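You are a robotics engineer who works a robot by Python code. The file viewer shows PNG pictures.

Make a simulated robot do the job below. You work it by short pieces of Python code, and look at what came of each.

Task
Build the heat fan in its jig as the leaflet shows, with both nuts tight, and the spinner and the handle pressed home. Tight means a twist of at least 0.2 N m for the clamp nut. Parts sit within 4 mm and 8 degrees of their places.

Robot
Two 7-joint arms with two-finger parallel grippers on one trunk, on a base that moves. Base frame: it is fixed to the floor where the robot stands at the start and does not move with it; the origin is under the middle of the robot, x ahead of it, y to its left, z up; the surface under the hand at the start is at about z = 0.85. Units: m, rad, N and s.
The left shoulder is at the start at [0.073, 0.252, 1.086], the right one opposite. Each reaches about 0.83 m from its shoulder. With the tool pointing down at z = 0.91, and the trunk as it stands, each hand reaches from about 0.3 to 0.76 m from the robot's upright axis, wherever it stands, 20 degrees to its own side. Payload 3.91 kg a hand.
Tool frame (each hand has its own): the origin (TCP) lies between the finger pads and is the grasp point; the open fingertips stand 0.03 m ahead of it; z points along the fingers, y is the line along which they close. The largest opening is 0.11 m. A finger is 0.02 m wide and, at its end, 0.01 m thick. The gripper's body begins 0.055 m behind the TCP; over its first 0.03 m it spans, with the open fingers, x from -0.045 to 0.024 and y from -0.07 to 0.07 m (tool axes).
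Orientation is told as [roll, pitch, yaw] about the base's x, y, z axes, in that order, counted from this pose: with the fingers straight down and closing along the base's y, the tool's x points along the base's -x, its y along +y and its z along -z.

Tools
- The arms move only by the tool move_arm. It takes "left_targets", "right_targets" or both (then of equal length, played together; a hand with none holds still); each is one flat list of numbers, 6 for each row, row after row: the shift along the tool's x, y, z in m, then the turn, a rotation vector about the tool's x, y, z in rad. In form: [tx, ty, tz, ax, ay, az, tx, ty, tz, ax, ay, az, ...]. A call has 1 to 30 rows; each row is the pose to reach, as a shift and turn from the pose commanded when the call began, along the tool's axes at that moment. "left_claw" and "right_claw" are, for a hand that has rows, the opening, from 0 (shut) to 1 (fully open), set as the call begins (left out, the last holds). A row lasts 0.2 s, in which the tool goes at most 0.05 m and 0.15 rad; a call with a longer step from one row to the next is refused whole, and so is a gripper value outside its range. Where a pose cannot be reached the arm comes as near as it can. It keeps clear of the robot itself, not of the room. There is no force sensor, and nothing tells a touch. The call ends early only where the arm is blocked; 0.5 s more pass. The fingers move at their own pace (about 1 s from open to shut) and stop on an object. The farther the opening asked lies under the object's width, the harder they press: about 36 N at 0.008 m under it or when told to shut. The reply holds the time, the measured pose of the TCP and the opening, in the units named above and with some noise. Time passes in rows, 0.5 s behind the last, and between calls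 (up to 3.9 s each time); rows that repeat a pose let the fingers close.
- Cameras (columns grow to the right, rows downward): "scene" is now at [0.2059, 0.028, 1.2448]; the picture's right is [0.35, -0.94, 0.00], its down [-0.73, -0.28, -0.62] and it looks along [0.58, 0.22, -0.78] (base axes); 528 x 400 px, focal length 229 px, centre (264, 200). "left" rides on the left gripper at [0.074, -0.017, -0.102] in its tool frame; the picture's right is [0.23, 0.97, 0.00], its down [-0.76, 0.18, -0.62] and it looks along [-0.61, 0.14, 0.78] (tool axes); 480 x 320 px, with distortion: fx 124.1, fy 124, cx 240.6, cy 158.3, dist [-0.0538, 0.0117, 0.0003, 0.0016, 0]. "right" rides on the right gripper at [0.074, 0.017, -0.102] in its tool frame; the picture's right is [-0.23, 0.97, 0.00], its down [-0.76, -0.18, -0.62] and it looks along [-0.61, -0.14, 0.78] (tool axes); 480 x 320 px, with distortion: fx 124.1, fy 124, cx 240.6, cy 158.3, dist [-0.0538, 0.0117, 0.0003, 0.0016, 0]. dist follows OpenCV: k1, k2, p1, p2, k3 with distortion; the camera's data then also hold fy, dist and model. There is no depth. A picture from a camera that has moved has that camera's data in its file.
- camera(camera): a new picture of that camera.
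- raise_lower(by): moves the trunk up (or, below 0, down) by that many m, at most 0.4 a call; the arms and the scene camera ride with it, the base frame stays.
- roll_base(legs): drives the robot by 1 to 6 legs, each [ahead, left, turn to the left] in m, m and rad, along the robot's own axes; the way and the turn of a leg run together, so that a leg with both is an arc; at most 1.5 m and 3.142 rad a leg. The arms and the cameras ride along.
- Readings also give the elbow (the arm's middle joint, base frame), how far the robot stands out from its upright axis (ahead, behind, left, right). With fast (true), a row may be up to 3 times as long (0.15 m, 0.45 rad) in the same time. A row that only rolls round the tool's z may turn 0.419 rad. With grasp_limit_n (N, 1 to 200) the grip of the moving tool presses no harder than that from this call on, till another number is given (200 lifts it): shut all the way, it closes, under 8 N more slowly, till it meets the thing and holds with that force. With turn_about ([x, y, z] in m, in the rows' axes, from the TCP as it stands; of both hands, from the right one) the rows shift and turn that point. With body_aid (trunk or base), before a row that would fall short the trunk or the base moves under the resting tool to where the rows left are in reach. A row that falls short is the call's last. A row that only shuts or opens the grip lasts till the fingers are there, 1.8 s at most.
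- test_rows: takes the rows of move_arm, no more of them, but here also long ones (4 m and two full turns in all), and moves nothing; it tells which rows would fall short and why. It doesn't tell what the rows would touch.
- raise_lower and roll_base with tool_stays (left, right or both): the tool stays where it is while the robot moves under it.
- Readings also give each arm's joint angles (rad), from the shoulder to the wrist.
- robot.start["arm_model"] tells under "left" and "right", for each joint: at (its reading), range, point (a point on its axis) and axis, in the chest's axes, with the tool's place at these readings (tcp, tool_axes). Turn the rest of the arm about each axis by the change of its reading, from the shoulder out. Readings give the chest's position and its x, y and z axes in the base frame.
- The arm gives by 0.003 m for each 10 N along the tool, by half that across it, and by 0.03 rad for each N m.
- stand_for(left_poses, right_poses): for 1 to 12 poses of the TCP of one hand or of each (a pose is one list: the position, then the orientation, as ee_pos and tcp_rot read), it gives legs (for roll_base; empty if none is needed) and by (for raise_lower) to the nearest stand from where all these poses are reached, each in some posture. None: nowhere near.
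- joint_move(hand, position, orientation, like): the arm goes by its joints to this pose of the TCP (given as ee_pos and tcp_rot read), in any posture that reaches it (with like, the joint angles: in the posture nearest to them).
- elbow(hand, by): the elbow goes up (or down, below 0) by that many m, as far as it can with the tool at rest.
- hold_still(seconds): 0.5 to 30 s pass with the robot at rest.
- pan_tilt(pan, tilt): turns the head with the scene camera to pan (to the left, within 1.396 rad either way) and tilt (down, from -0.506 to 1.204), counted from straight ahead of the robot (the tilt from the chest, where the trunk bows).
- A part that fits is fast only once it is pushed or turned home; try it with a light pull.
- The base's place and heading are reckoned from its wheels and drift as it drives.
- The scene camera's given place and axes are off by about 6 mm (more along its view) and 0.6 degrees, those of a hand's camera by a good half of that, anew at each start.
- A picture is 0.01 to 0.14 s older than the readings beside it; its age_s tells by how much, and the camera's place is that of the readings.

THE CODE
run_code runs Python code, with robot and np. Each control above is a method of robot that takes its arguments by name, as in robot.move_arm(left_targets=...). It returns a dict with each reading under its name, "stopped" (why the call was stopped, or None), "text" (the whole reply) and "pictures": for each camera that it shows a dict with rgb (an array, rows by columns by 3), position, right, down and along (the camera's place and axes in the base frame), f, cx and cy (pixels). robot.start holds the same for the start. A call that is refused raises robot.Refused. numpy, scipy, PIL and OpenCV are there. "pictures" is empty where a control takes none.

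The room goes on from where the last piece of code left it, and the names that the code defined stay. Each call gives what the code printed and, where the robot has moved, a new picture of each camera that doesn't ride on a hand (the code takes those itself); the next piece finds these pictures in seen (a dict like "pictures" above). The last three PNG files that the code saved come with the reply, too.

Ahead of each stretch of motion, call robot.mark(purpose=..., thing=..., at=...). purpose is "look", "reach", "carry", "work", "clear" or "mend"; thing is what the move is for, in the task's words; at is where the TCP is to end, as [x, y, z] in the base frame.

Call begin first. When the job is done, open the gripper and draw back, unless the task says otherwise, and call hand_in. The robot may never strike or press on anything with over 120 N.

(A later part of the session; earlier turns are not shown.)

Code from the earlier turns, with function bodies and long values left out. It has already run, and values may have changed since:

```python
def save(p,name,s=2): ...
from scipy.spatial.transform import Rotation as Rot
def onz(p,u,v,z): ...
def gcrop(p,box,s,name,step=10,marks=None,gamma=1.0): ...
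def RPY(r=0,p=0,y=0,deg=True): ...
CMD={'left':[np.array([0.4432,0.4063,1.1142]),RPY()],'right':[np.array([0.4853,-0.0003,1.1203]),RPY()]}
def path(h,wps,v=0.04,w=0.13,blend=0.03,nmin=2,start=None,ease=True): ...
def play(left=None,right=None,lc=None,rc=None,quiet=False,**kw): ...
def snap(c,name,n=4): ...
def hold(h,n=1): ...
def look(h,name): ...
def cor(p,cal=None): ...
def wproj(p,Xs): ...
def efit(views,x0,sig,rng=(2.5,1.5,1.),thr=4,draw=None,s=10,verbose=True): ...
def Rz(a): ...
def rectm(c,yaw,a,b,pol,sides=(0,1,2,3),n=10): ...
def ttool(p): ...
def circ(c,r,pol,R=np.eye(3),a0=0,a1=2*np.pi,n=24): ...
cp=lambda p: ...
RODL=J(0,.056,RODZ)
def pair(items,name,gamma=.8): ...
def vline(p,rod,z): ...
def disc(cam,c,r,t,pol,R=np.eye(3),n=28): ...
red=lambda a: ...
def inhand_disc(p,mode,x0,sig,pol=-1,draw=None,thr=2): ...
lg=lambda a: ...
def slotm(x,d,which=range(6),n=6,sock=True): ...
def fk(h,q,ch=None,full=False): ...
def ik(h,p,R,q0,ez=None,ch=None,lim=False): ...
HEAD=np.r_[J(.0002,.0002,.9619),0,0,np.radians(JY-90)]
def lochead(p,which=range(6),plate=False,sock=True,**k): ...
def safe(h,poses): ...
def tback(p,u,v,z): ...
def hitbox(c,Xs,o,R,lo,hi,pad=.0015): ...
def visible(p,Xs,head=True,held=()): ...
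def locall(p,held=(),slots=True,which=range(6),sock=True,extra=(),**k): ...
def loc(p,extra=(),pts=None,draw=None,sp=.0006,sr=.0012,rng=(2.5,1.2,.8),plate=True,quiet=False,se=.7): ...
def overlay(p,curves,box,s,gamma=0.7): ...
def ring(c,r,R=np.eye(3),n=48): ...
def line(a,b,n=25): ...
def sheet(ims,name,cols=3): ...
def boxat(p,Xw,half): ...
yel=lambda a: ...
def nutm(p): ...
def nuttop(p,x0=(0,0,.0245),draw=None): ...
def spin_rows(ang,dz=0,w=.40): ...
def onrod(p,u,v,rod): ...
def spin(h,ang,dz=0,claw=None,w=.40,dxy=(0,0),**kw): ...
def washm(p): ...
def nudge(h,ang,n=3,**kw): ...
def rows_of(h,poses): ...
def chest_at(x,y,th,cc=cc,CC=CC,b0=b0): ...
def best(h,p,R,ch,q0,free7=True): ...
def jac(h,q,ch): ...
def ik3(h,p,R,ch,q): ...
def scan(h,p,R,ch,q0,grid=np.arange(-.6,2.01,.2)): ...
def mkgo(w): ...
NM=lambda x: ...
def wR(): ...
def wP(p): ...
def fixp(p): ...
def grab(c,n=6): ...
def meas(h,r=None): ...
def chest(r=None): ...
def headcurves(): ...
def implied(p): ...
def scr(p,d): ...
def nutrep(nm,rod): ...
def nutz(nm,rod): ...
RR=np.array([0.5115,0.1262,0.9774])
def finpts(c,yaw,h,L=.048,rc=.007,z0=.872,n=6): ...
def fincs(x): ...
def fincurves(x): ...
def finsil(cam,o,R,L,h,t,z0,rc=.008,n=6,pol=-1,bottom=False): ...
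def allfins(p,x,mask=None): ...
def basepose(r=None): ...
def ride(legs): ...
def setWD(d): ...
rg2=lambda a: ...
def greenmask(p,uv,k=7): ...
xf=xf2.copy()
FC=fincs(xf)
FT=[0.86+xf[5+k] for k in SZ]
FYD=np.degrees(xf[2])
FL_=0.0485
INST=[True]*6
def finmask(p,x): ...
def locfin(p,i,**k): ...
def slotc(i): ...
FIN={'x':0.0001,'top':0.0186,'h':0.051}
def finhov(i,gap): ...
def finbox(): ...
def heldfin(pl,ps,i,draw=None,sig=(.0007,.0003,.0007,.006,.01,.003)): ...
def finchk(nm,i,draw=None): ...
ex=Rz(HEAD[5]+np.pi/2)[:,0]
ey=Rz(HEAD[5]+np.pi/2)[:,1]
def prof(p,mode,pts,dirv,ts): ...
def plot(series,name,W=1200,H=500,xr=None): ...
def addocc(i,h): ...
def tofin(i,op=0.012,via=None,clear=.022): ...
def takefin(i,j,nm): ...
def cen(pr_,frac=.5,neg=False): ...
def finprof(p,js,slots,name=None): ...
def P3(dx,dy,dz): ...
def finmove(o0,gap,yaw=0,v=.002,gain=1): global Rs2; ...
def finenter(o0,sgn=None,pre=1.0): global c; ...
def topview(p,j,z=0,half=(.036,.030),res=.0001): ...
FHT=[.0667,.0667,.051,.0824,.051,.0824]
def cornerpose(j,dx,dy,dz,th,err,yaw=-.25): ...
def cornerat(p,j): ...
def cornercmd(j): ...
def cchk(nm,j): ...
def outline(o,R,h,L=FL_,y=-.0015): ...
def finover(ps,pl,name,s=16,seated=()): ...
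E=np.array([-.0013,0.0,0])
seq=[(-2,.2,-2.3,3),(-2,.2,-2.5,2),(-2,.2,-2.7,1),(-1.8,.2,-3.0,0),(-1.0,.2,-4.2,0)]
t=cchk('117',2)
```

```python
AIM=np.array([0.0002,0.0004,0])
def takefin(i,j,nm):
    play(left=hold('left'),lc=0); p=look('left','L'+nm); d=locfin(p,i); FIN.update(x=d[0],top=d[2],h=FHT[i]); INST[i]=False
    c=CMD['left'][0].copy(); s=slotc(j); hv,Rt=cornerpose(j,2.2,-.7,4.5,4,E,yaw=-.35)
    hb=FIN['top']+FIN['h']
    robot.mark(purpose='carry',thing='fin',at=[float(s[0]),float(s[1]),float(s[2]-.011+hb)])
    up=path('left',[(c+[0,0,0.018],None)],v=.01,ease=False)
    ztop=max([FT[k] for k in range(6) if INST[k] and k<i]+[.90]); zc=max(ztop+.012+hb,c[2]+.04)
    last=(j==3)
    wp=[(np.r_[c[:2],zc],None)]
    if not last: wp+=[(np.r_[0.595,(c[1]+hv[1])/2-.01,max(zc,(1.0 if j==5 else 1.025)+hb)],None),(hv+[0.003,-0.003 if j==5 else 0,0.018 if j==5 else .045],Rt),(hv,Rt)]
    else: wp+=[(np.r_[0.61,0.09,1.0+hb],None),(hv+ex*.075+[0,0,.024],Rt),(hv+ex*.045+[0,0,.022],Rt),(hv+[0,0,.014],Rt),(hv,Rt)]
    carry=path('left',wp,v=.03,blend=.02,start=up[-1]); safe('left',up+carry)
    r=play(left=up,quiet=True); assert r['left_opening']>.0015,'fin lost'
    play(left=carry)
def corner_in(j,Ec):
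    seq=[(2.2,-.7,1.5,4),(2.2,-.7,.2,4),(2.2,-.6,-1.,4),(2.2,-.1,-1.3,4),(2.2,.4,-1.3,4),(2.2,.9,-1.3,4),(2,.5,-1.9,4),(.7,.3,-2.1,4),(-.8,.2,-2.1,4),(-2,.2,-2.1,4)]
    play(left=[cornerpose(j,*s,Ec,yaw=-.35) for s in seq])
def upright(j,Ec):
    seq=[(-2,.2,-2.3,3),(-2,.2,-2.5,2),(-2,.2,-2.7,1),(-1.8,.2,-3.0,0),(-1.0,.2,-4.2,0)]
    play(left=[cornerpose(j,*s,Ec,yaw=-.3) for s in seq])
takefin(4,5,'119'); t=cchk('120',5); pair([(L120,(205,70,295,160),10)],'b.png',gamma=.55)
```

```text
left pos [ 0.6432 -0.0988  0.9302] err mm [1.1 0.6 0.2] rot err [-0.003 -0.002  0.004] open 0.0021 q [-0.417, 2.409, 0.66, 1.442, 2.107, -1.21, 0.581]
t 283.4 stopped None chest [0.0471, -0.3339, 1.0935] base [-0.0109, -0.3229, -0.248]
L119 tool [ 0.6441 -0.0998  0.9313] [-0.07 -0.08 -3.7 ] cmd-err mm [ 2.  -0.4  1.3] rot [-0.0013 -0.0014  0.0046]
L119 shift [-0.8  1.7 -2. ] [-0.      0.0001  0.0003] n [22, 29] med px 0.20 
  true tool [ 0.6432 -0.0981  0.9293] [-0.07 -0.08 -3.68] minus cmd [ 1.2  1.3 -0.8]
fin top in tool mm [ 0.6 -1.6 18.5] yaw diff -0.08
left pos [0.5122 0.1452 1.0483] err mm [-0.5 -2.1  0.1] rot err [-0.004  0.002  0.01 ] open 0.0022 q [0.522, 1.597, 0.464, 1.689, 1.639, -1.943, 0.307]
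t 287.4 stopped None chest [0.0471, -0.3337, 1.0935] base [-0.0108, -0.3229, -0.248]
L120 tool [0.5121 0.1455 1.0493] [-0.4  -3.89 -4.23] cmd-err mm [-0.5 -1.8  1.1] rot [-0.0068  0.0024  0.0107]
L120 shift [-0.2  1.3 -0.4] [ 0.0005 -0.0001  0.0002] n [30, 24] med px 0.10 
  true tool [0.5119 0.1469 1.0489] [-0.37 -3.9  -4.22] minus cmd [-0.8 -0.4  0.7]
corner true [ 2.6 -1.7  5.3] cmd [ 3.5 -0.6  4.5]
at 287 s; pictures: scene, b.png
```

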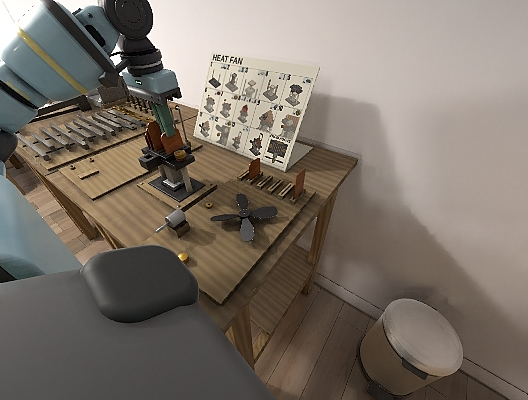

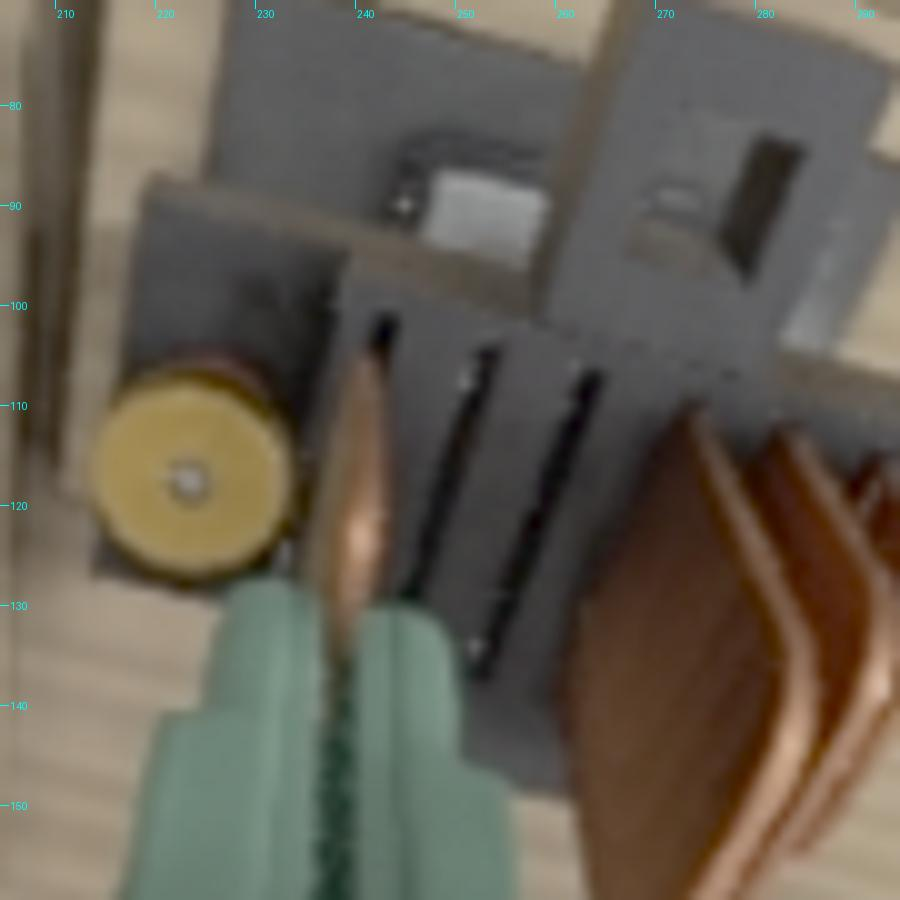

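```python
Ec=np.array([-.0011,-.0006,.0003])
corner_in(5,Ec); t=cchk('121',5)
```

```text
left pos [0.508  0.1489 1.0414] err mm [-0.4 -0.2  0.1] rot err [-0.007 -0.003  0.01 ] open 0.0022 q [0.538, 1.548, 0.478, 1.707, 1.599, -1.976, 0.305]
t 289.7 stopped None chest [0.0474, -0.3338, 1.0935] base [-0.0108, -0.3228, -0.248]
L121 tool [0.5082 0.1486 1.0429] [-0.42 -4.21 -4.3 ] cmd-err mm [-0.2 -0.5  1.6] rot [-0.0076 -0.0031  0.0095]
L121 shift [-0.6  0.7 -0.7] [-0.0001  0.0002  0.0001] n [32, 18] med px 0.09 
  true tool [0.5076 0.1493 1.0421] [-0.43 -4.2  -4.29] minus cmd [-0.8  0.2  0.8]
corner true [-1.5  0.3 -1.6] cmd [-1.   0.9 -2.4]
at 290 s; pictures: scene
```

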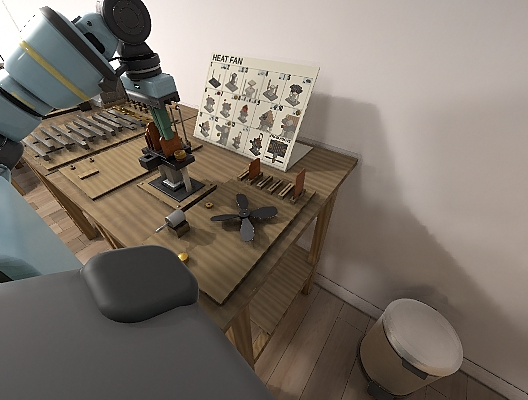

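```python
upright(5,Ec); t=cchk('122',5)
if t[2]<-2.5:
    play(left=path('left',[cornerpose(5,-.4,0,-12.0,0,Ec,yaw=-.3)],v=.003)); t=cchk('123',5)
    if t[2]<-9.8:
        addocc(5,.051); tofin(1)
        look('left','L124'); snap('scene','S124'); d=locfin(L124,1); gcrop(S124,(130,110,200,180),10,'b.png',gamma=.7)
```

```text
left pos [0.5134 0.1481 1.039 ] err mm [-0.9 -0.5  1.4] rot err [-0.006  0.001  0.005] open 0.0022 q [0.466, 1.656, 0.424, 1.644, 1.693, -1.911, 0.284]
t 291.2 stopped None chest [0.047, -0.3339, 1.0935] base [-0.0109, -0.3229, -0.248]
L122 tool [0.5134 0.1476 1.039 ] [-0.36  0.18 -4.56] cmd-err mm [-0.8 -1.1  1.3] rot [-0.0059  0.0036  0.0045]
L122 shift [ 0.1  1.  -0. ] [ 0.0001 -0.0001  0.0001] n [28, 15] med px 0.06 
  true tool [0.5135 0.1486 1.0389] [-0.35  0.17 -4.56] minus cmd [-0.8 -0.   1.3]
corner true [-0.9  0.3 -3.1] cmd [ 0.   0.9 -4.5]
left pos [0.5137 0.1487 1.0313] err mm [-1.1  0.3  1.5] rot err [-0.001 -0.002  0.007] open 0.0022 q [0.468, 1.641, 0.419, 1.656, 1.677, -1.906, 0.29]
t 292.2 stopped None chest [0.047, -0.3339, 1.0935] base [-0.0108, -0.3228, -0.248]
L123 tool [0.5141 0.1483 1.0321] [-0.21 -0.07 -4.37] cmd-err mm [-0.8 -0.   2.3] rot [-0.0038 -0.0009  0.0079]
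L123 shift [-0.4  0.  -0.4] [-0.0001 -0.      0.    ] n [27, 16] med px 0.09 
  true tool [0.5137 0.1483 1.0317] [-0.22 -0.07 -4.37] minus cmd [-1.2 -0.   1.9]
corner true [ -0.4   0.1 -10.5] cmd [  0.6   0.7 -12.3]
left pos [0.6504 0.0045 0.9458] err mm [ 1.5 -0.6  0.6] rot err [-0.    -0.002  0.007] open 0.0184 q [-0.34, 2.251, 0.585, 1.354, 2.08, -1.29, 0.365]
t 296.3 stopped None chest [0.0471, -0.3339, 1.0935] base [-0.0109, -0.3229, -0.248]
L124 tool [0.6517 0.0051 0.9473] [-0.08 -0.19 -3.44] cmd-err mm [ 2.8 -0.1  2.1] rot [-0.0017 -0.0032  0.009 ]
L124 shift [-2.5  0.8 -1.2] [-0.      0.0003 -0.0003] n [37, 27] med px 0.17 
  true tool [0.6492 0.0058 0.9461] [-0.09 -0.18 -3.46] minus cmd [0.3 0.7 0.8]
fin top in tool mm [-0.2 -0.9 20.1] yaw diff -0.30
at 296 s; pictures: scene, b.png
```

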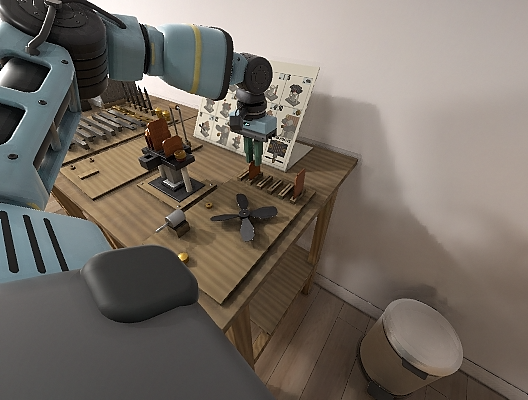

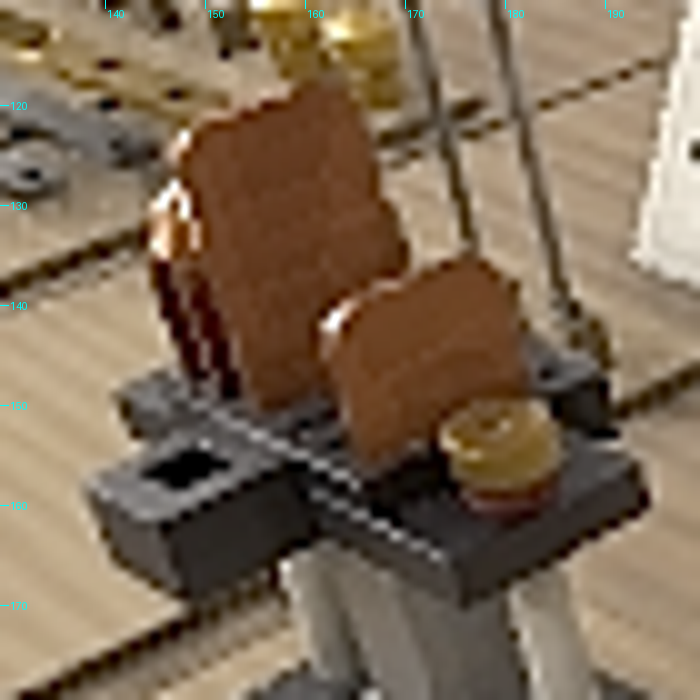

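```python
def takefin(i,j,nm):
    play(left=hold('left'),lc=0); p=look('left','L'+nm); d=locfin(p,i); FIN.update(x=d[0],top=d[2],h=FHT[i]); INST[i]=False
    carryfin(i,j)
def carryfin(i,j):
    c=CMD['left'][0].copy(); s=slotc(j); hv,Rt=cornerpose(j,2.2,-.7,4.5,4,Ec,yaw=-.35); hb=FIN['top']+FIN['h']
    robot.mark(purpose='carry',thing='fin',at=[float(s[0]),float(s[1]),float(s[2]-.011+hb)])
    up=path('left',[(c+[0,0,0.018],None)],v=.01,ease=False)
    wp=[(c+[0,0,.05],None),(np.r_[0.615,max(0.08,c[1]+.06),.985+hb],None),(hv+ex*.08+[0,0,.016],Rt),(hv+ex*.045+[0,0,.015],Rt),(hv+[0,0,.010],Rt),(hv,Rt)]
    carry=path('left',wp,v=.03,blend=.016,start=up[-1]); safe('left',up+carry)
    for q,_ in carry:
        d=q-hv
        assert not(d@ex<.056 and abs(d@ey)>.004),d
    r=play(left=up,quiet=True); assert r['left_opening']>.0015,'fin lost'
    play(left=carry)
takefin(1,4,'125'); t=cchk('126',4); pair([(L126,(205,70,295,160),10)],'b.png',gamma=.55)
```

```text
left pos [0.649  0.0052 0.9453] err mm [0.1 0.1 0.1] rot err [-0.    -0.002  0.007] open 0.0019 q [-0.339, 2.25, 0.585, 1.358, 2.08, -1.29, 0.367]
t 297.0 stopped None chest [0.047, -0.3338, 1.0935] base [-0.0109, -0.3229, -0.248]
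L125 tool [0.6498 0.0053 0.9458] [-0.01 -0.08 -3.48] cmd-err mm [0.9 0.1 0.6] rot [-0.0003 -0.0013  0.0084]
L125 shift [-1.3  0.8 -1.4] [0.0007 0.0003 0.    ] n [37, 23] med px 0.20 
  true tool [0.6485 0.0061 0.9444] [ 0.03 -0.05 -3.48] minus cmd [-0.5  1.  -0.8]
fin top in tool mm [-1.  -1.2 18.5] yaw diff -0.28
left pos [0.5092 0.162  1.0626] err mm [-1.7 -0.  -0.8] rot err [-0.002 -0.003  0.008] open 0.0024 q [0.595, 1.599, 0.435, 1.641, 1.623, -1.984, 0.255]
t 301.0 stopped None chest [0.0472, -0.3337, 1.0935] base [-0.0108, -0.3229, -0.248]
L126 tool [0.5088 0.1638 1.0625] [-0.22 -4.09 -4.36] cmd-err mm [-2.1  1.8 -0.9] rot [-0.004  -0.0012  0.0086]
L126 shift [ 0.1 -0.8  0.3] [-0.0001 -0.      0.0001] n [31, 11] med px 0.06 
  true tool [0.5089 0.163  1.0628] [-0.23 -4.09 -4.36] minus cmd [-2.   1.  -0.6]
corner true [1.3 0.3 3.6] cmd [ 3.2 -0.   4.2]
at 301 s; pictures: scene, b.png
```

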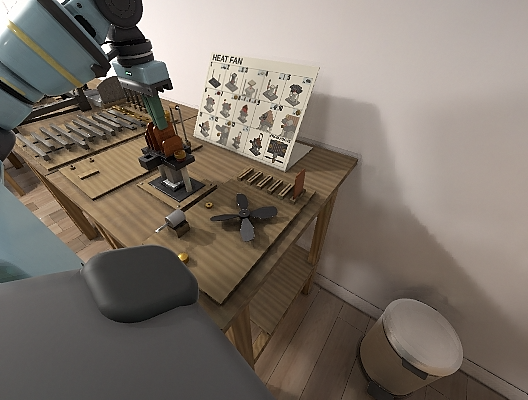

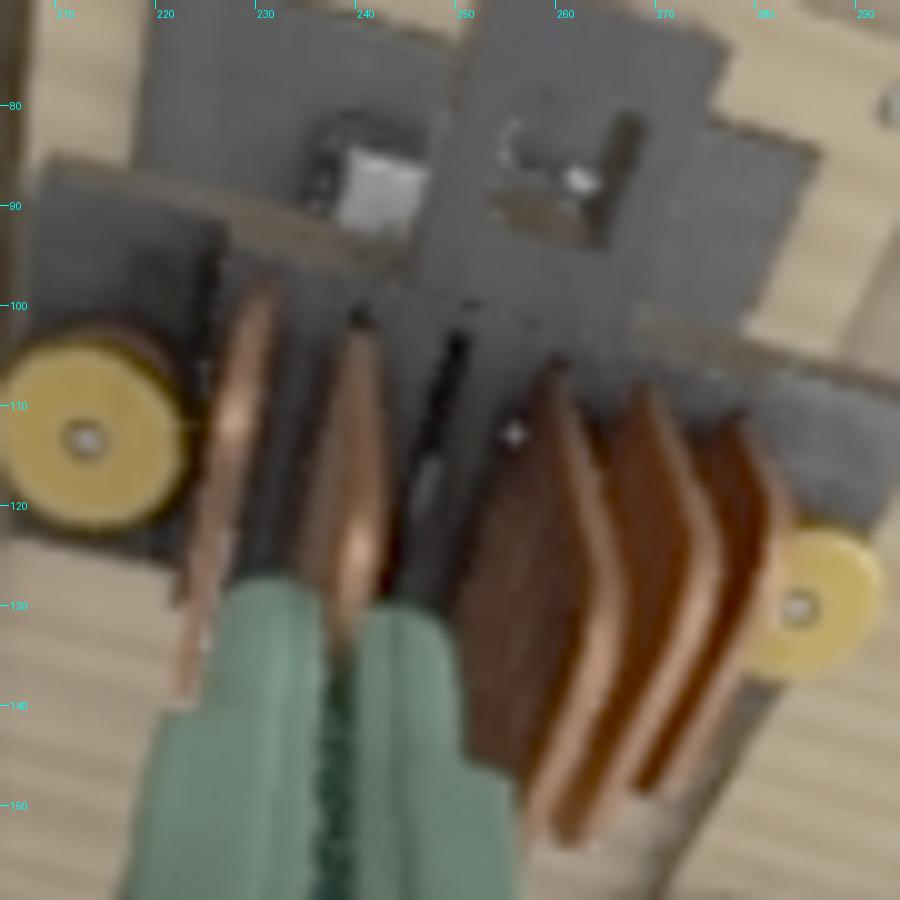

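```python
Ec=np.array([-.0015,.0001,-.0002])
corner_in(4,Ec); t=cchk('127',4)
if t[2]<-0.9:
    upright(4,Ec); t=cchk('128',4)
    if t[2]<-2.5:
        play(left=path('left',[cornerpose(4,-.4,0,-12.2,0,Ec,yaw=-.3)],v=.003)); t=cchk('129',4)
```

```text
left pos [0.5062 0.1619 1.0582] err mm [-1.  -0.7  0.9] rot err [-0.003 -0.001  0.009] open 0.0024 q [0.602, 1.573, 0.438, 1.655, 1.602, -2.0, 0.258]
t 303.6 stopped None chest [0.0472, -0.3337, 1.0935] base [-0.0109, -0.3228, -0.248]
L127 tool [0.508  0.1626 1.0577] [-0.35 -4.02 -4.36] cmd-err mm [0.8 0.  0.5] rot [-0.0062  0.0001  0.0085]
L127 shift [-0.8  0.7  0.4] [ 0.0003 -0.0001  0.0002] n [31, 11] med px 0.07 
  true tool [0.5072 0.1633 1.0582] [-0.33 -4.03 -4.35] minus cmd [-0.   0.8  0.9]
corner true [-0.5  0.3 -1. ] cmd [-0.5  0.2 -1.9]
left pos [0.5133 0.1615 1.054 ] err mm [-0.9 -0.5  0.3] rot err [-0.005 -0.001  0.008] open 0.0024 q [0.517, 1.682, 0.391, 1.588, 1.703, -1.932, 0.236]
t 305.0 stopped None chest [0.0472, -0.3338, 1.0935] base [-0.0109, -0.3229, -0.248]
L128 tool [0.5131 0.1625 1.0554] [-0.28  0.05 -4.49] cmd-err mm [-1.1  0.5  1.7] rot [-0.0049  0.0013  0.0059]
L128 shift [-0.2 -0.1 -0.7] [-0.      0.0001  0.0001] n [29, 5] med px 0.09 
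  true tool [0.5129 0.1624 1.0547] [-0.29  0.06 -4.48] minus cmd [-1.3  0.4  1. ]
corner true [-0.9 -0.1 -3. ] cmd [ 0.5  0.2 -4. ]
left pos [0.5139 0.1607 1.0476] err mm [-0.9 -1.   1.9] rot err [-0.004 -0.003  0.008] open 0.0024 q [0.515, 1.67, 0.384, 1.597, 1.691, -1.923, 0.237]
t 306.3 stopped None chest [0.0468, -0.334, 1.0935] base [-0.0109, -0.3229, -0.248]
L129 tool [0.5146 0.1614 1.0471] [-0.27 -0.   -4.45] cmd-err mm [-0.2 -0.3  1.4] rot [-0.0048  0.0004  0.0065]
L129 shift [-0.8  0.7  0.4] [0.0003 0.0002 0.0001] n [29, 9] med px 0.10 
  true tool [0.5137 0.1622 1.0475] [-0.26  0.01 -4.44] minus cmd [-1.   0.4  1.8]
corner true [  0.   -0.2 -10.2] cmd [  1.1   0.  -12. ]
at 306 s; pictures: scene
```

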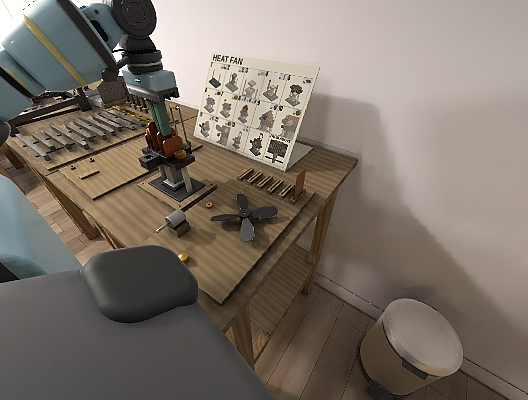

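```python
Rj_=Rz(HEAD[5]+np.pi/2)
def seatfit(ps,j,h,draw=None):
    def pose(x): return slotc(j)-[0,0,.011]+Rj_@[x[0],x[1],0],Rj_@Rot.from_rotvec([x[2],0,0]).as_matrix()
    vs=[]
    for p in ps:
        cam=cp(p); M0=finsil(cam,*pose([0,0,0]),FL_,h,.003,.014,n=10); m=greenmask(p,wproj(p,M0[:,:3]),5) if p['cam']!='scene' else visible(p,M0[:,:3]); m[10:20]=False
        vs.append((p,'g',(lambda cam,m:lambda x:finsil(cam,*pose(x),FL_,x[3],.003,.014,n=10)[m])(cam,m)))
    return efit(vs,[0,0,0,h],[.0005,.0003,.03,.001],rng=(2,1.2,1),thr=2,draw=draw)
x=seatfit([L120,L121,L123,L126,L127],2,.0824,'a.png'); print('top offset mm',x[1]*1e3-x[2]*82)
gcrop(L129,(215,110,265,165),18,'b.png',gamma=.6)
for u,v in [(227.3,130),(236.5,129),(240.3,131),(249.8,134)]: print(np.round(tback(L129,u,v,.028)*1e3,1))
```

```text
fit [ 0.0003 -0.      0.0022  0.0819] sd [0.0002 0.0002 0.003  0.0003] n [18, 15, 14, 16, 15] rms px 0.22
top offset mm -0.1913649436014155
[  7.1 -12.1  28. ]
[10.5 -2.7 28. ]
[ 9.1  1.8 28. ]
[ 8.  12.8 28. ]
at 306 s; pictures: a.png, b.png
```

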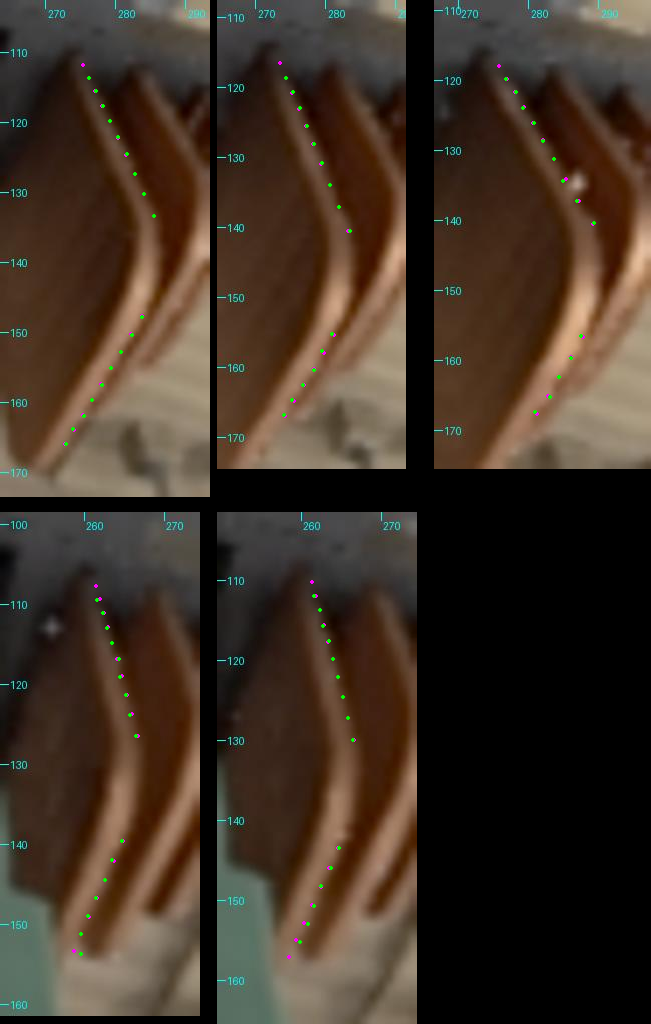

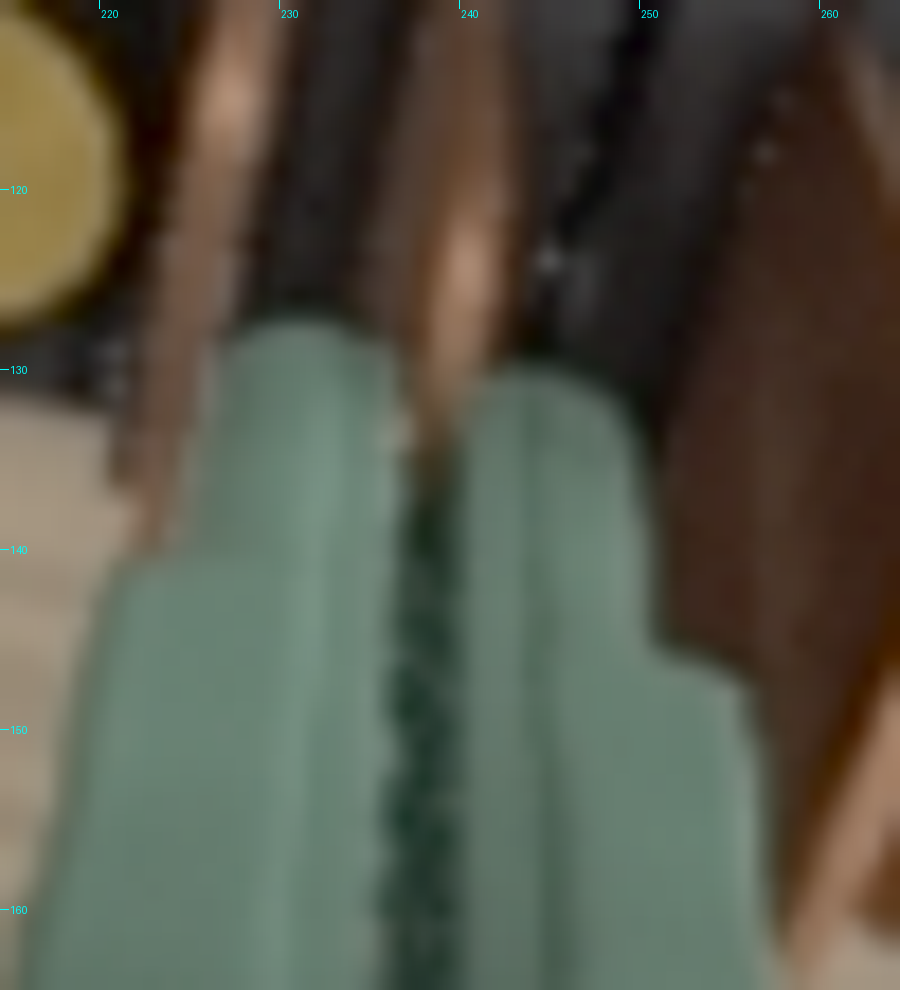

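```python
def tofin(i,op=0.012,depth=.0185,clear=.022):
    c=CMD['left'][0].copy(); g=np.r_[FC[i][:2],FT[i]+depth]+[-0.0005,-0.0008,0.0006]
    robot.mark(purpose='clear',thing='fin',at=list(c+[0,0,clear]))
    up=path('left',[(c+[0,0,clear],None)],v=.012,ease=False,nmin=2); zt=c[2]+clear+.004
    go=path('left',[(np.r_[c[:2]+[.008,-.006],zt],None),((0.585,c[1]-.09,zt),None),(np.r_[g[:2]+[-.004,.008],1.005],RPY(0,0,FYD-.4)),(g+[0,0,.025],None),(g,None)],v=.035,blend=.025,start=up[-1])
    safe('left',up+go)
    play(left=hold('left'),lc=op,quiet=True); play(left=up,quiet=True)
    robot.mark(purpose='reach',thing='fin',at=[float(v) for v in g]); play(left=go,lc=0.018)
addocc(4,.0667); tofin(5,op=.010,depth=.0205)
look('left','L130'); snap('scene','S130'); d=locfin(L130,5); gcrop(S130,(130,110,200,180),10,'b.png',gamma=.7); save(L130,'a.png',2)
```

```text
left pos [ 0.6412 -0.1353  0.9607] err mm [ 1.4  0.  -1.4] rot err [-0.002  0.     0.005] open 0.0181 q [-0.449, 2.436, 0.805, 1.422, 2.072, -1.314, 0.658]
t 310.9 stopped None chest [0.0459, -0.3332, 1.096] base [-0.0109, -0.3229, -0.248]
L130 tool [ 0.6428 -0.1335  0.9621] [-0.05  0.13 -3.91] cmd-err mm [ 3.1  1.9 -0. ] rot [-0.0008  0.0023  0.0044]
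L130 shift [-1.6 -0.1 -1.4] [-0.0002  0.0001  0.0006] n [32, 13] med px 0.12 
  true tool [ 0.6412 -0.1335  0.9607] [-0.06  0.14 -3.88] minus cmd [ 1.4  1.8 -1.4]
fin top in tool mm [ 0.8 -1.1 19.7] yaw diff 0.12
at 311 s; pictures: scene, b.png, a.png
```

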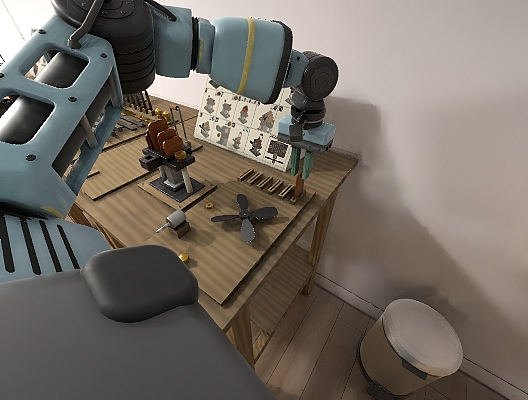

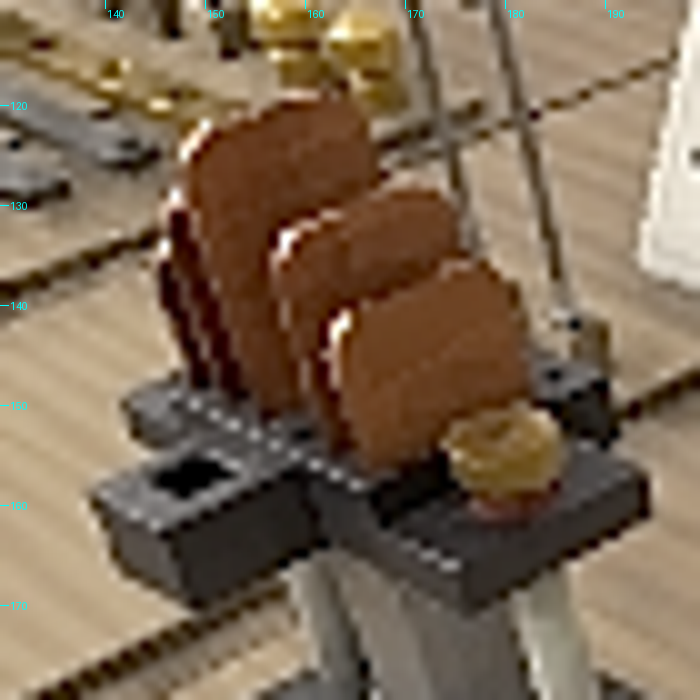

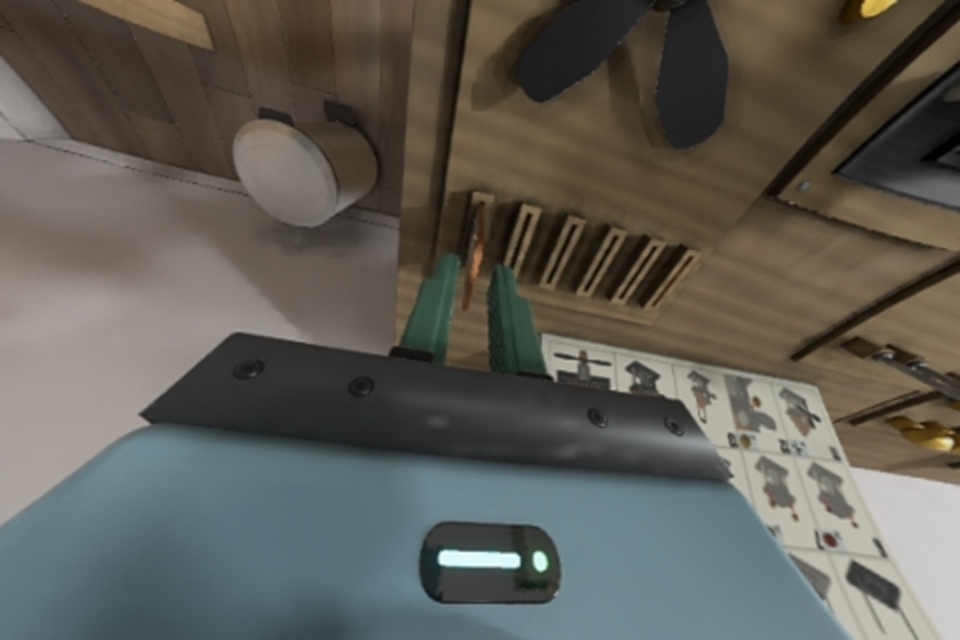

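```python
NUTS=[np.r_[RODL[:2],.980],np.r_[RR[:2],.980]]
def nutfeat(p,held):
    M=np.vstack([circ(c_,.0128,-1,n=24) for c_ in NUTS]); M2=M[:,:3]+[0,0,.002]
    return (yel2,M[visible(p,M2,head=False,held=held)&greenmask(p,wproj(p,M[:,:3]),5)])
yel2=lambda a:a[...,1]
for p in (L126,L127,L129):
    e0=p['e'].copy(); a0=ttool(p)[0]; locall(p,held=finbox(),sp=.001,sock=False,extra=[nutfeat(p,finbox())],quiet=True); print(np.round((ttool(p)[0]-a0)*1e3,2),len(nutfeat(p,finbox())[1]))
def cchk(nm,j):
    p=look('left','L'+nm); locall(p,held=finbox(),sp=.001,sock=False,extra=[nutfeat(p,finbox())]); t=cornerat(p,j); print('corner true',t,'cmd',cornercmd(j)); return t
play(left=path('left',[(CMD['left'][0]+[-.0005,-.0005,.002],None)],v=.003),quiet=True)
play(left=hold('left'),lc=0,grasp_limit_n=200); look('left','L131'); d=locfin(L131,5); FIN.update(x=d[0],top=d[2],h=FHT[5]); INST[5]=False
Ec=np.array([-.0012,.0003,0]); carryfin(5,3)
t=cchk('132',3); pair([(L132,(205,70,295,160),10)],'b.png',gamma=.55)
```

```text
[-0.05  0.12 -0.03] 37
[-0.08  0.1  -0.24] 36
[-0.09  0.25 -0.46] 36
left pos [ 0.6416 -0.1357  0.9644] err mm [2.3 0.1 0.3] rot err [-0.001  0.     0.005] open 0.0019 q [-0.442, 2.438, 0.806, 1.424, 2.073, -1.319, 0.661]
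t 312.4 stopped None chest [0.0459, -0.3331, 1.0959] base [-0.0109, -0.3228, -0.248]
L131 tool [ 0.6414 -0.1355  0.9661] [-0.02  0.1  -3.9 ] cmd-err mm [2.1 0.3 1.9] rot [-0.0002  0.0017  0.0045]
L131 shift [-0.8  0.9 -1.7] [-0.0001  0.0001  0.0007] n [35, 6] med px 0.15 
  true tool [ 0.6406 -0.1346  0.9643] [-0.03  0.1  -3.86] minus cmd [1.3 1.3 0.2]
fin top in tool mm [ 0.3  0.  23.3] yaw diff 0.10
left pos [0.5119 0.1734 1.0851] err mm [-0.1 -1.7  0.9] rot err [-0.002 -0.003  0.005] open 0.0002 q [0.354, 1.639, 0.698, 1.564, 1.63, -2.011, 0.201]
t 316.9 stopped None chest [0.046, -0.334, 1.0945] base [-0.0108, -0.3229, -0.248]
L132 tool [0.5123 0.1737 1.0847] [-0.23 -4.15 -4.51] cmd-err mm [ 0.3 -1.3  0.4] rot [-0.0043 -0.0024  0.0059]
L132 shift [-0.7  1.2  0.1] [0.0004 0.0001 0.0001] n [30, 4, 40] med px 0.11 
  true tool [0.5116 0.175  1.0848] [-0.21 -4.15 -4.51] minus cmd [-0.4 -0.1  0.5]
corner true [ 3.3 -1.5  5. ] cmd [ 3.4 -0.9  4.5]
at 317 s; pictures: scene, b.png
```

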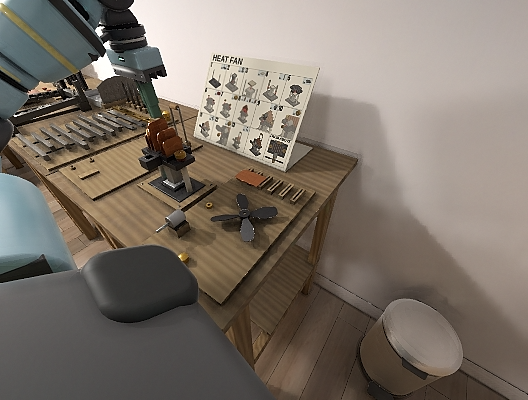

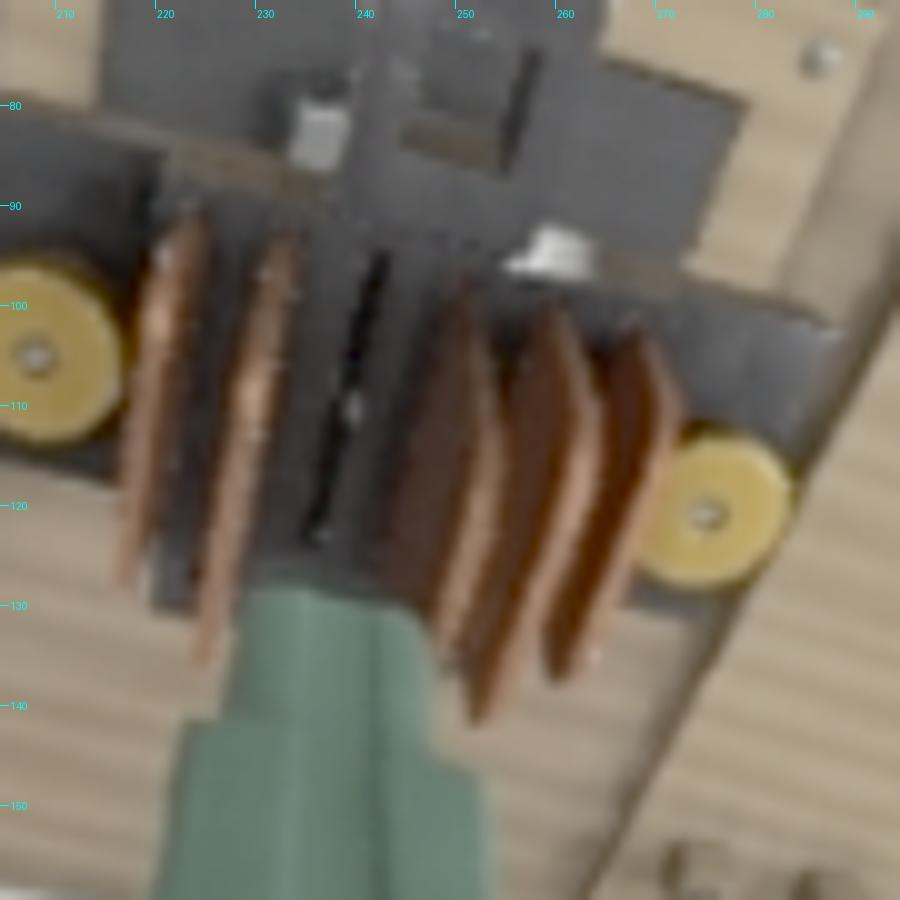

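```python
snap('scene','S132',8); locall(S132,held=())
gcrop(S132,(215,145,325,235),12,'a.png',gamma=.75); save(L132,'b.png',2)
```

```text
S132 shift [0.  0.2 0.1] [ 0.0004 -0.0002  0.0001] n [66, 21] med px 0.10
at 317 s; pictures: a.png, b.png
```

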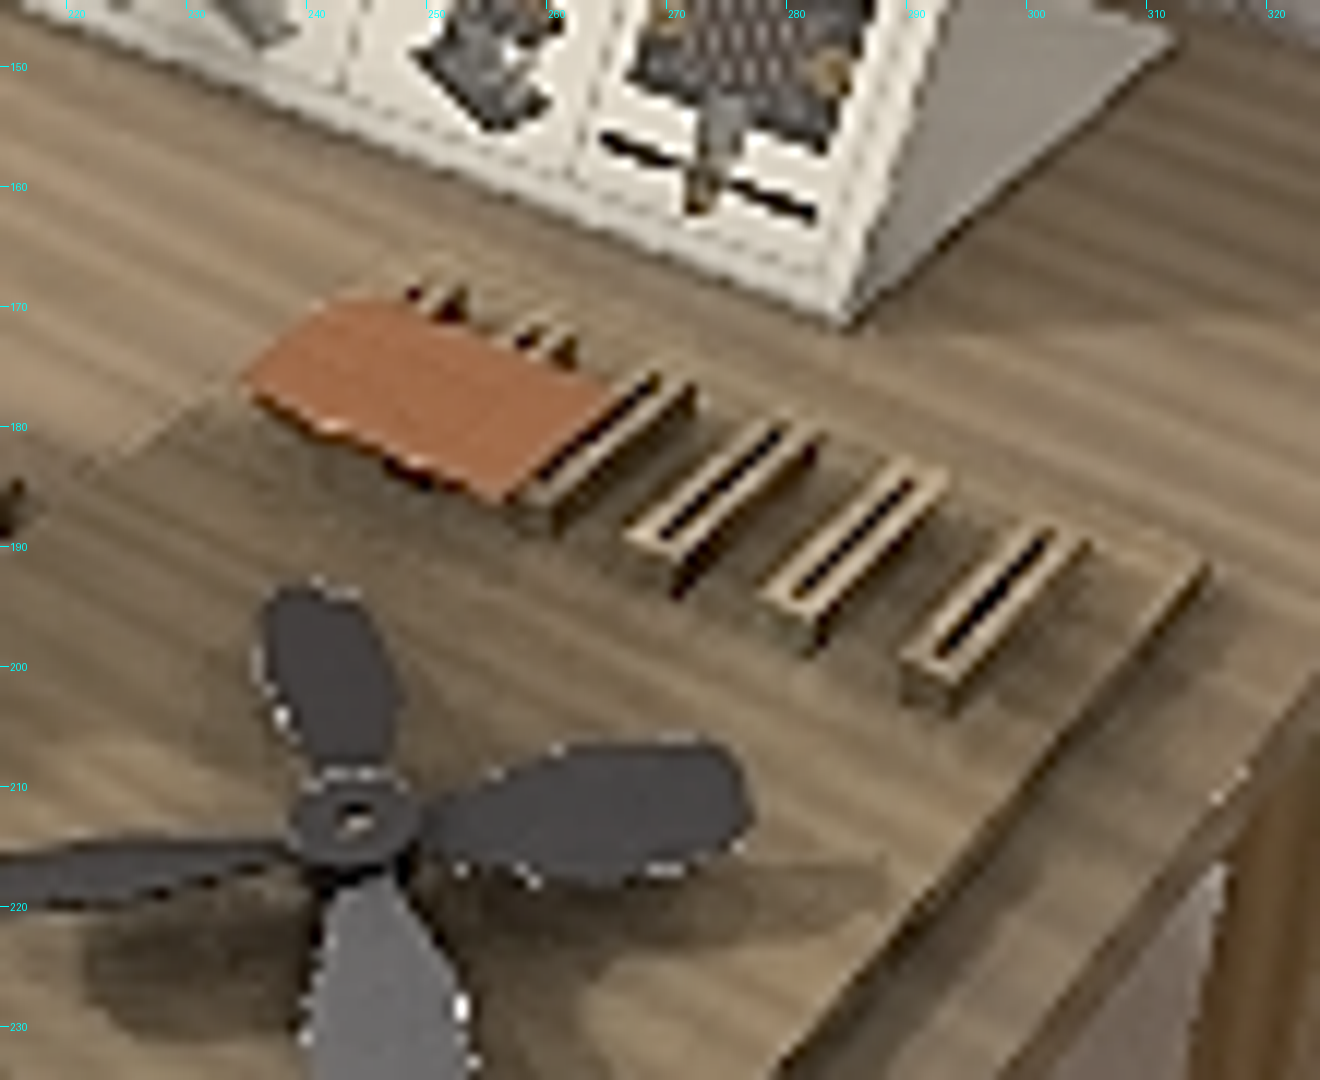

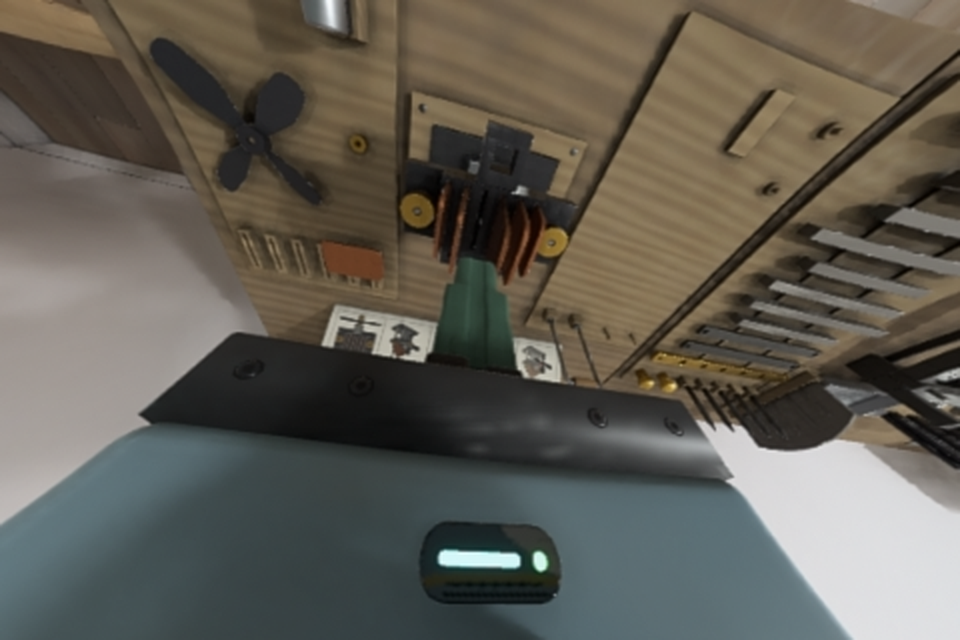

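```python
gcrop(L132,(110,105,210,160),14,'a.png',gamma=.7); gcrop(L130,(220,90,370,175),10,'b.png',gamma=.7)
for nm,u,v in [('bot front',256,186.3),('bot back',265.3,176.5),('top front',233.8,176),('top back',243,168.3)]: print(nm,onz(cor(S132),u,v,.875))
for nm,u,v in [('tray edge',222,183),('tray edge',232,177),('tray corner',249,166)]: print(nm,onz(cor(S132),u,v,.86))
```

```text
bot front [ 0.6092 -0.0271  0.875 ]
bot back [ 0.6614 -0.025   0.875 ]
top front [0.6167 0.0531 0.875 ]
top back [0.663  0.0537 0.875 ]
tray edge [0.5879 0.075  0.86  ]
tray edge [0.6263 0.0686 0.86  ]
tray corner [0.7019 0.0591 0.86  ]
at 317 s; pictures: a.png, b.png
```

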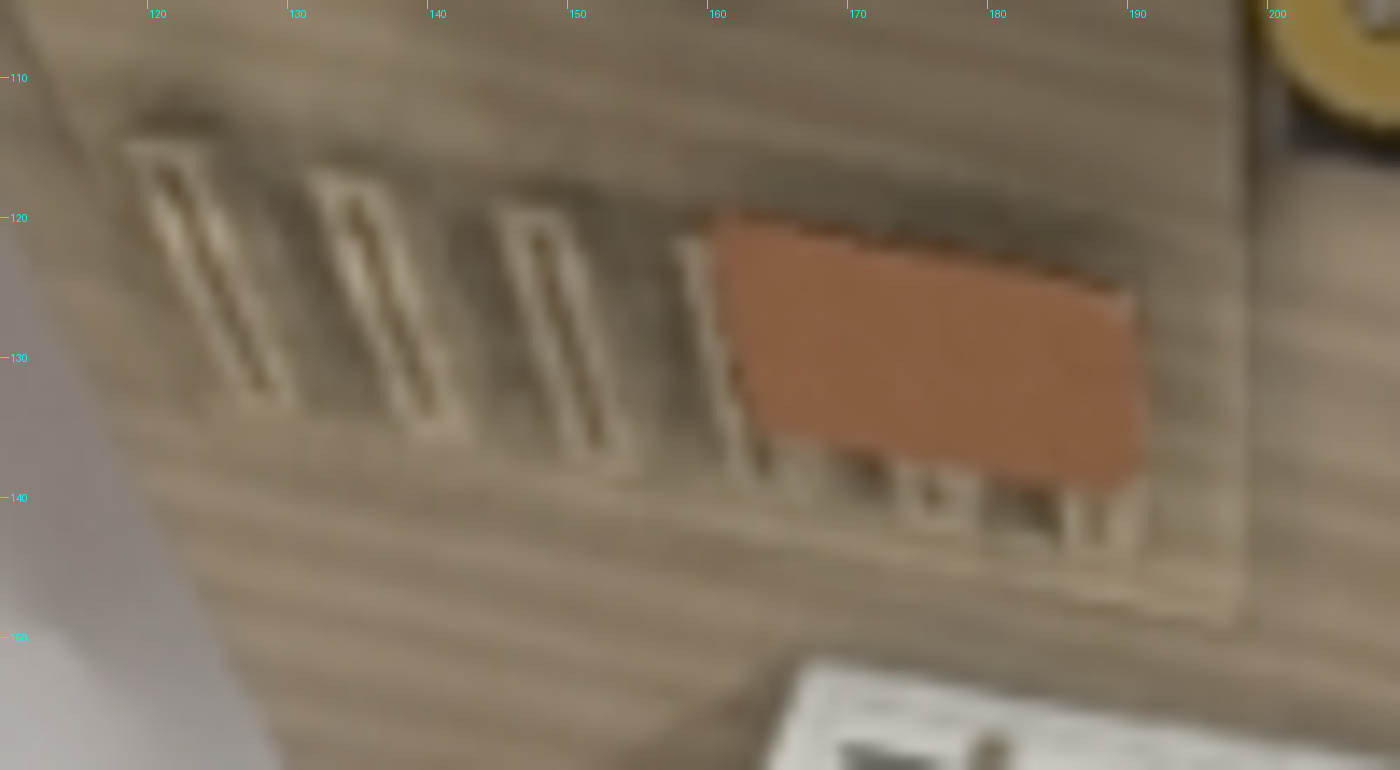

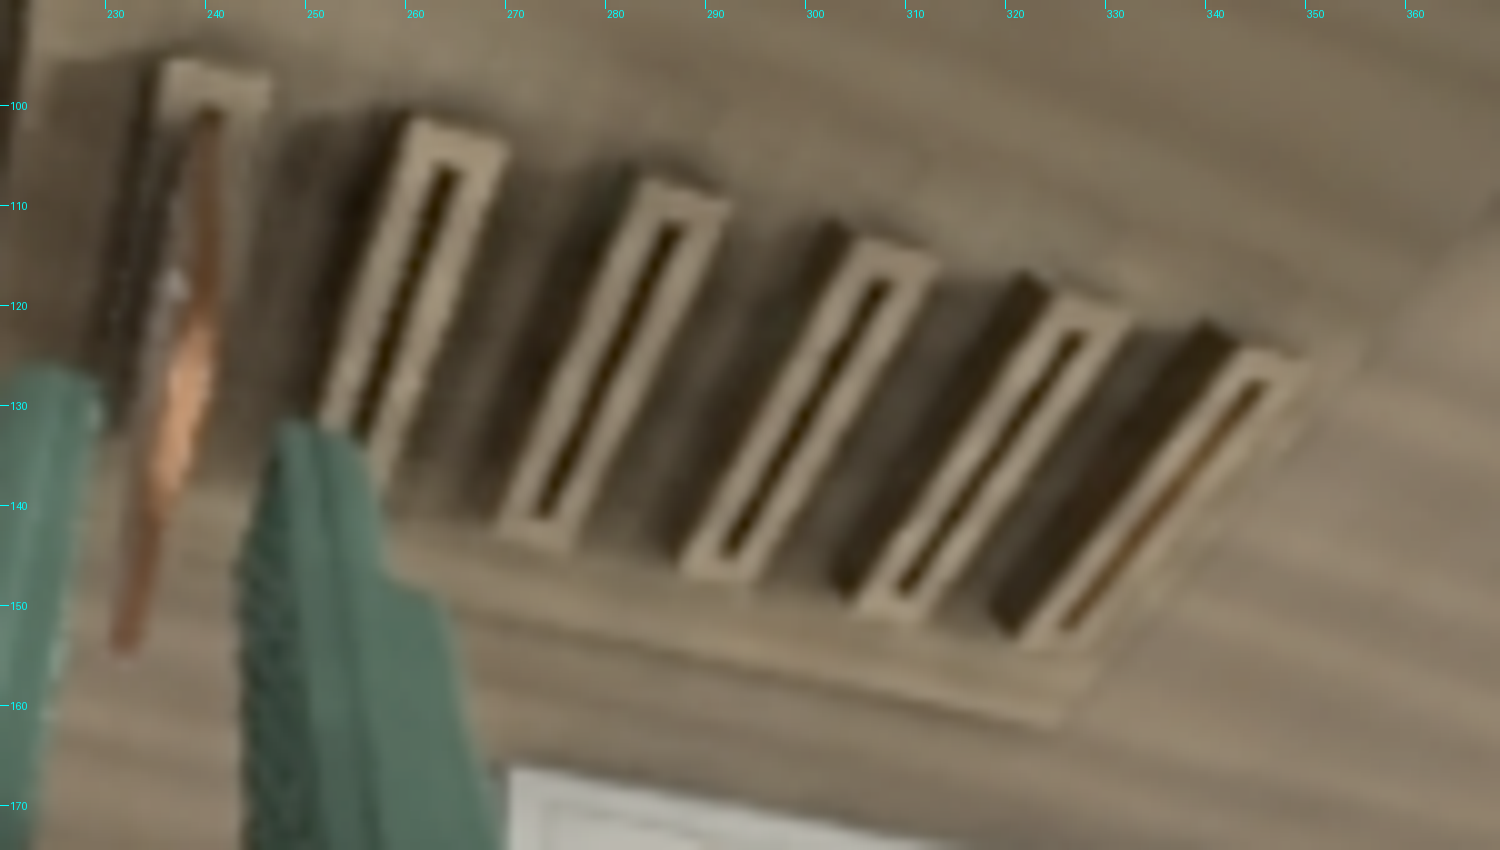

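```python
def standm(x,which): return np.vstack([rectm(np.r_[FC[i][:2]+x[:2],x[2]],xf[2],x[3],x[4],-1,n=6) for i in which])
xs_=efit([(L130,'g',lambda x:standm(x,[0,1,2,3])),(S132,'g',lambda x:standm(x,[3,4,5])),(L132,'g',lambda x:standm(x,[3,4,5]))],[0,0,.872,.031,.0075],[.001,.001,.003,.002,.002],thr=3,draw='a.png')
def flatR(yaw): return Rz(yaw)@np.array([[1,0,0],[0,0,1],[0,-1,0.]])   # length, thickness, up(top) axes of the lying fin
def flatm(p):
    cam=cp(p); return lambda x:finsil(cam,x[:3],flatR(x[3]),FL_,.0815,.003,.002,n=8,bottom=True)
xl=efit([(p,rg2,flatm(p)) for p in (L132,S132)],[0.636,-0.027,.8735,-.03],[.004,.004,.002,.05],rng=(2.5,1.5,1),thr=3,draw='b.png')
Rl=flatR(xl[3]); print('bottom centre',xl[:3],'top centre',xl[:3]+Rl[:,2]*.0815,'yaw deg',np.degrees(xl[3]))
for u,v in [(355,125),(326,161),(345,139)]: print('tray edge',onz(cor(L130),u,v,.86))
for u,v in [(197.5,120),(198,148)]: print('tray edge',onz(cor(L132),u,v,.86))
```

```text
fit [ 0.0008 -0.0006  0.8719  0.0309  0.0072] sd [0.0001 0.0001 0.0001 0.0001 0.0001] n [93, 71, 67] rms px 0.23
fit [ 0.6343 -0.0284  0.8743 -0.0602] sd [0.0004 0.0002 0.0003 0.0083] n [32, 32] rms px 0.24
bottom centre [ 0.6343 -0.0284  0.8743] top centre [0.6392 0.053  0.8743] yaw deg -3.446846264579873
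tray edge [0.6224 0.0659 0.86  ]
tray edge [0.7044 0.0623 0.86  ]
tray edge [0.6501 0.067  0.86  ]
tray edge [0.6031 0.0696 0.86  ]
tray edge [0.7022 0.0637 0.86  ]
at 317 s; pictures: a.png, b.png
```

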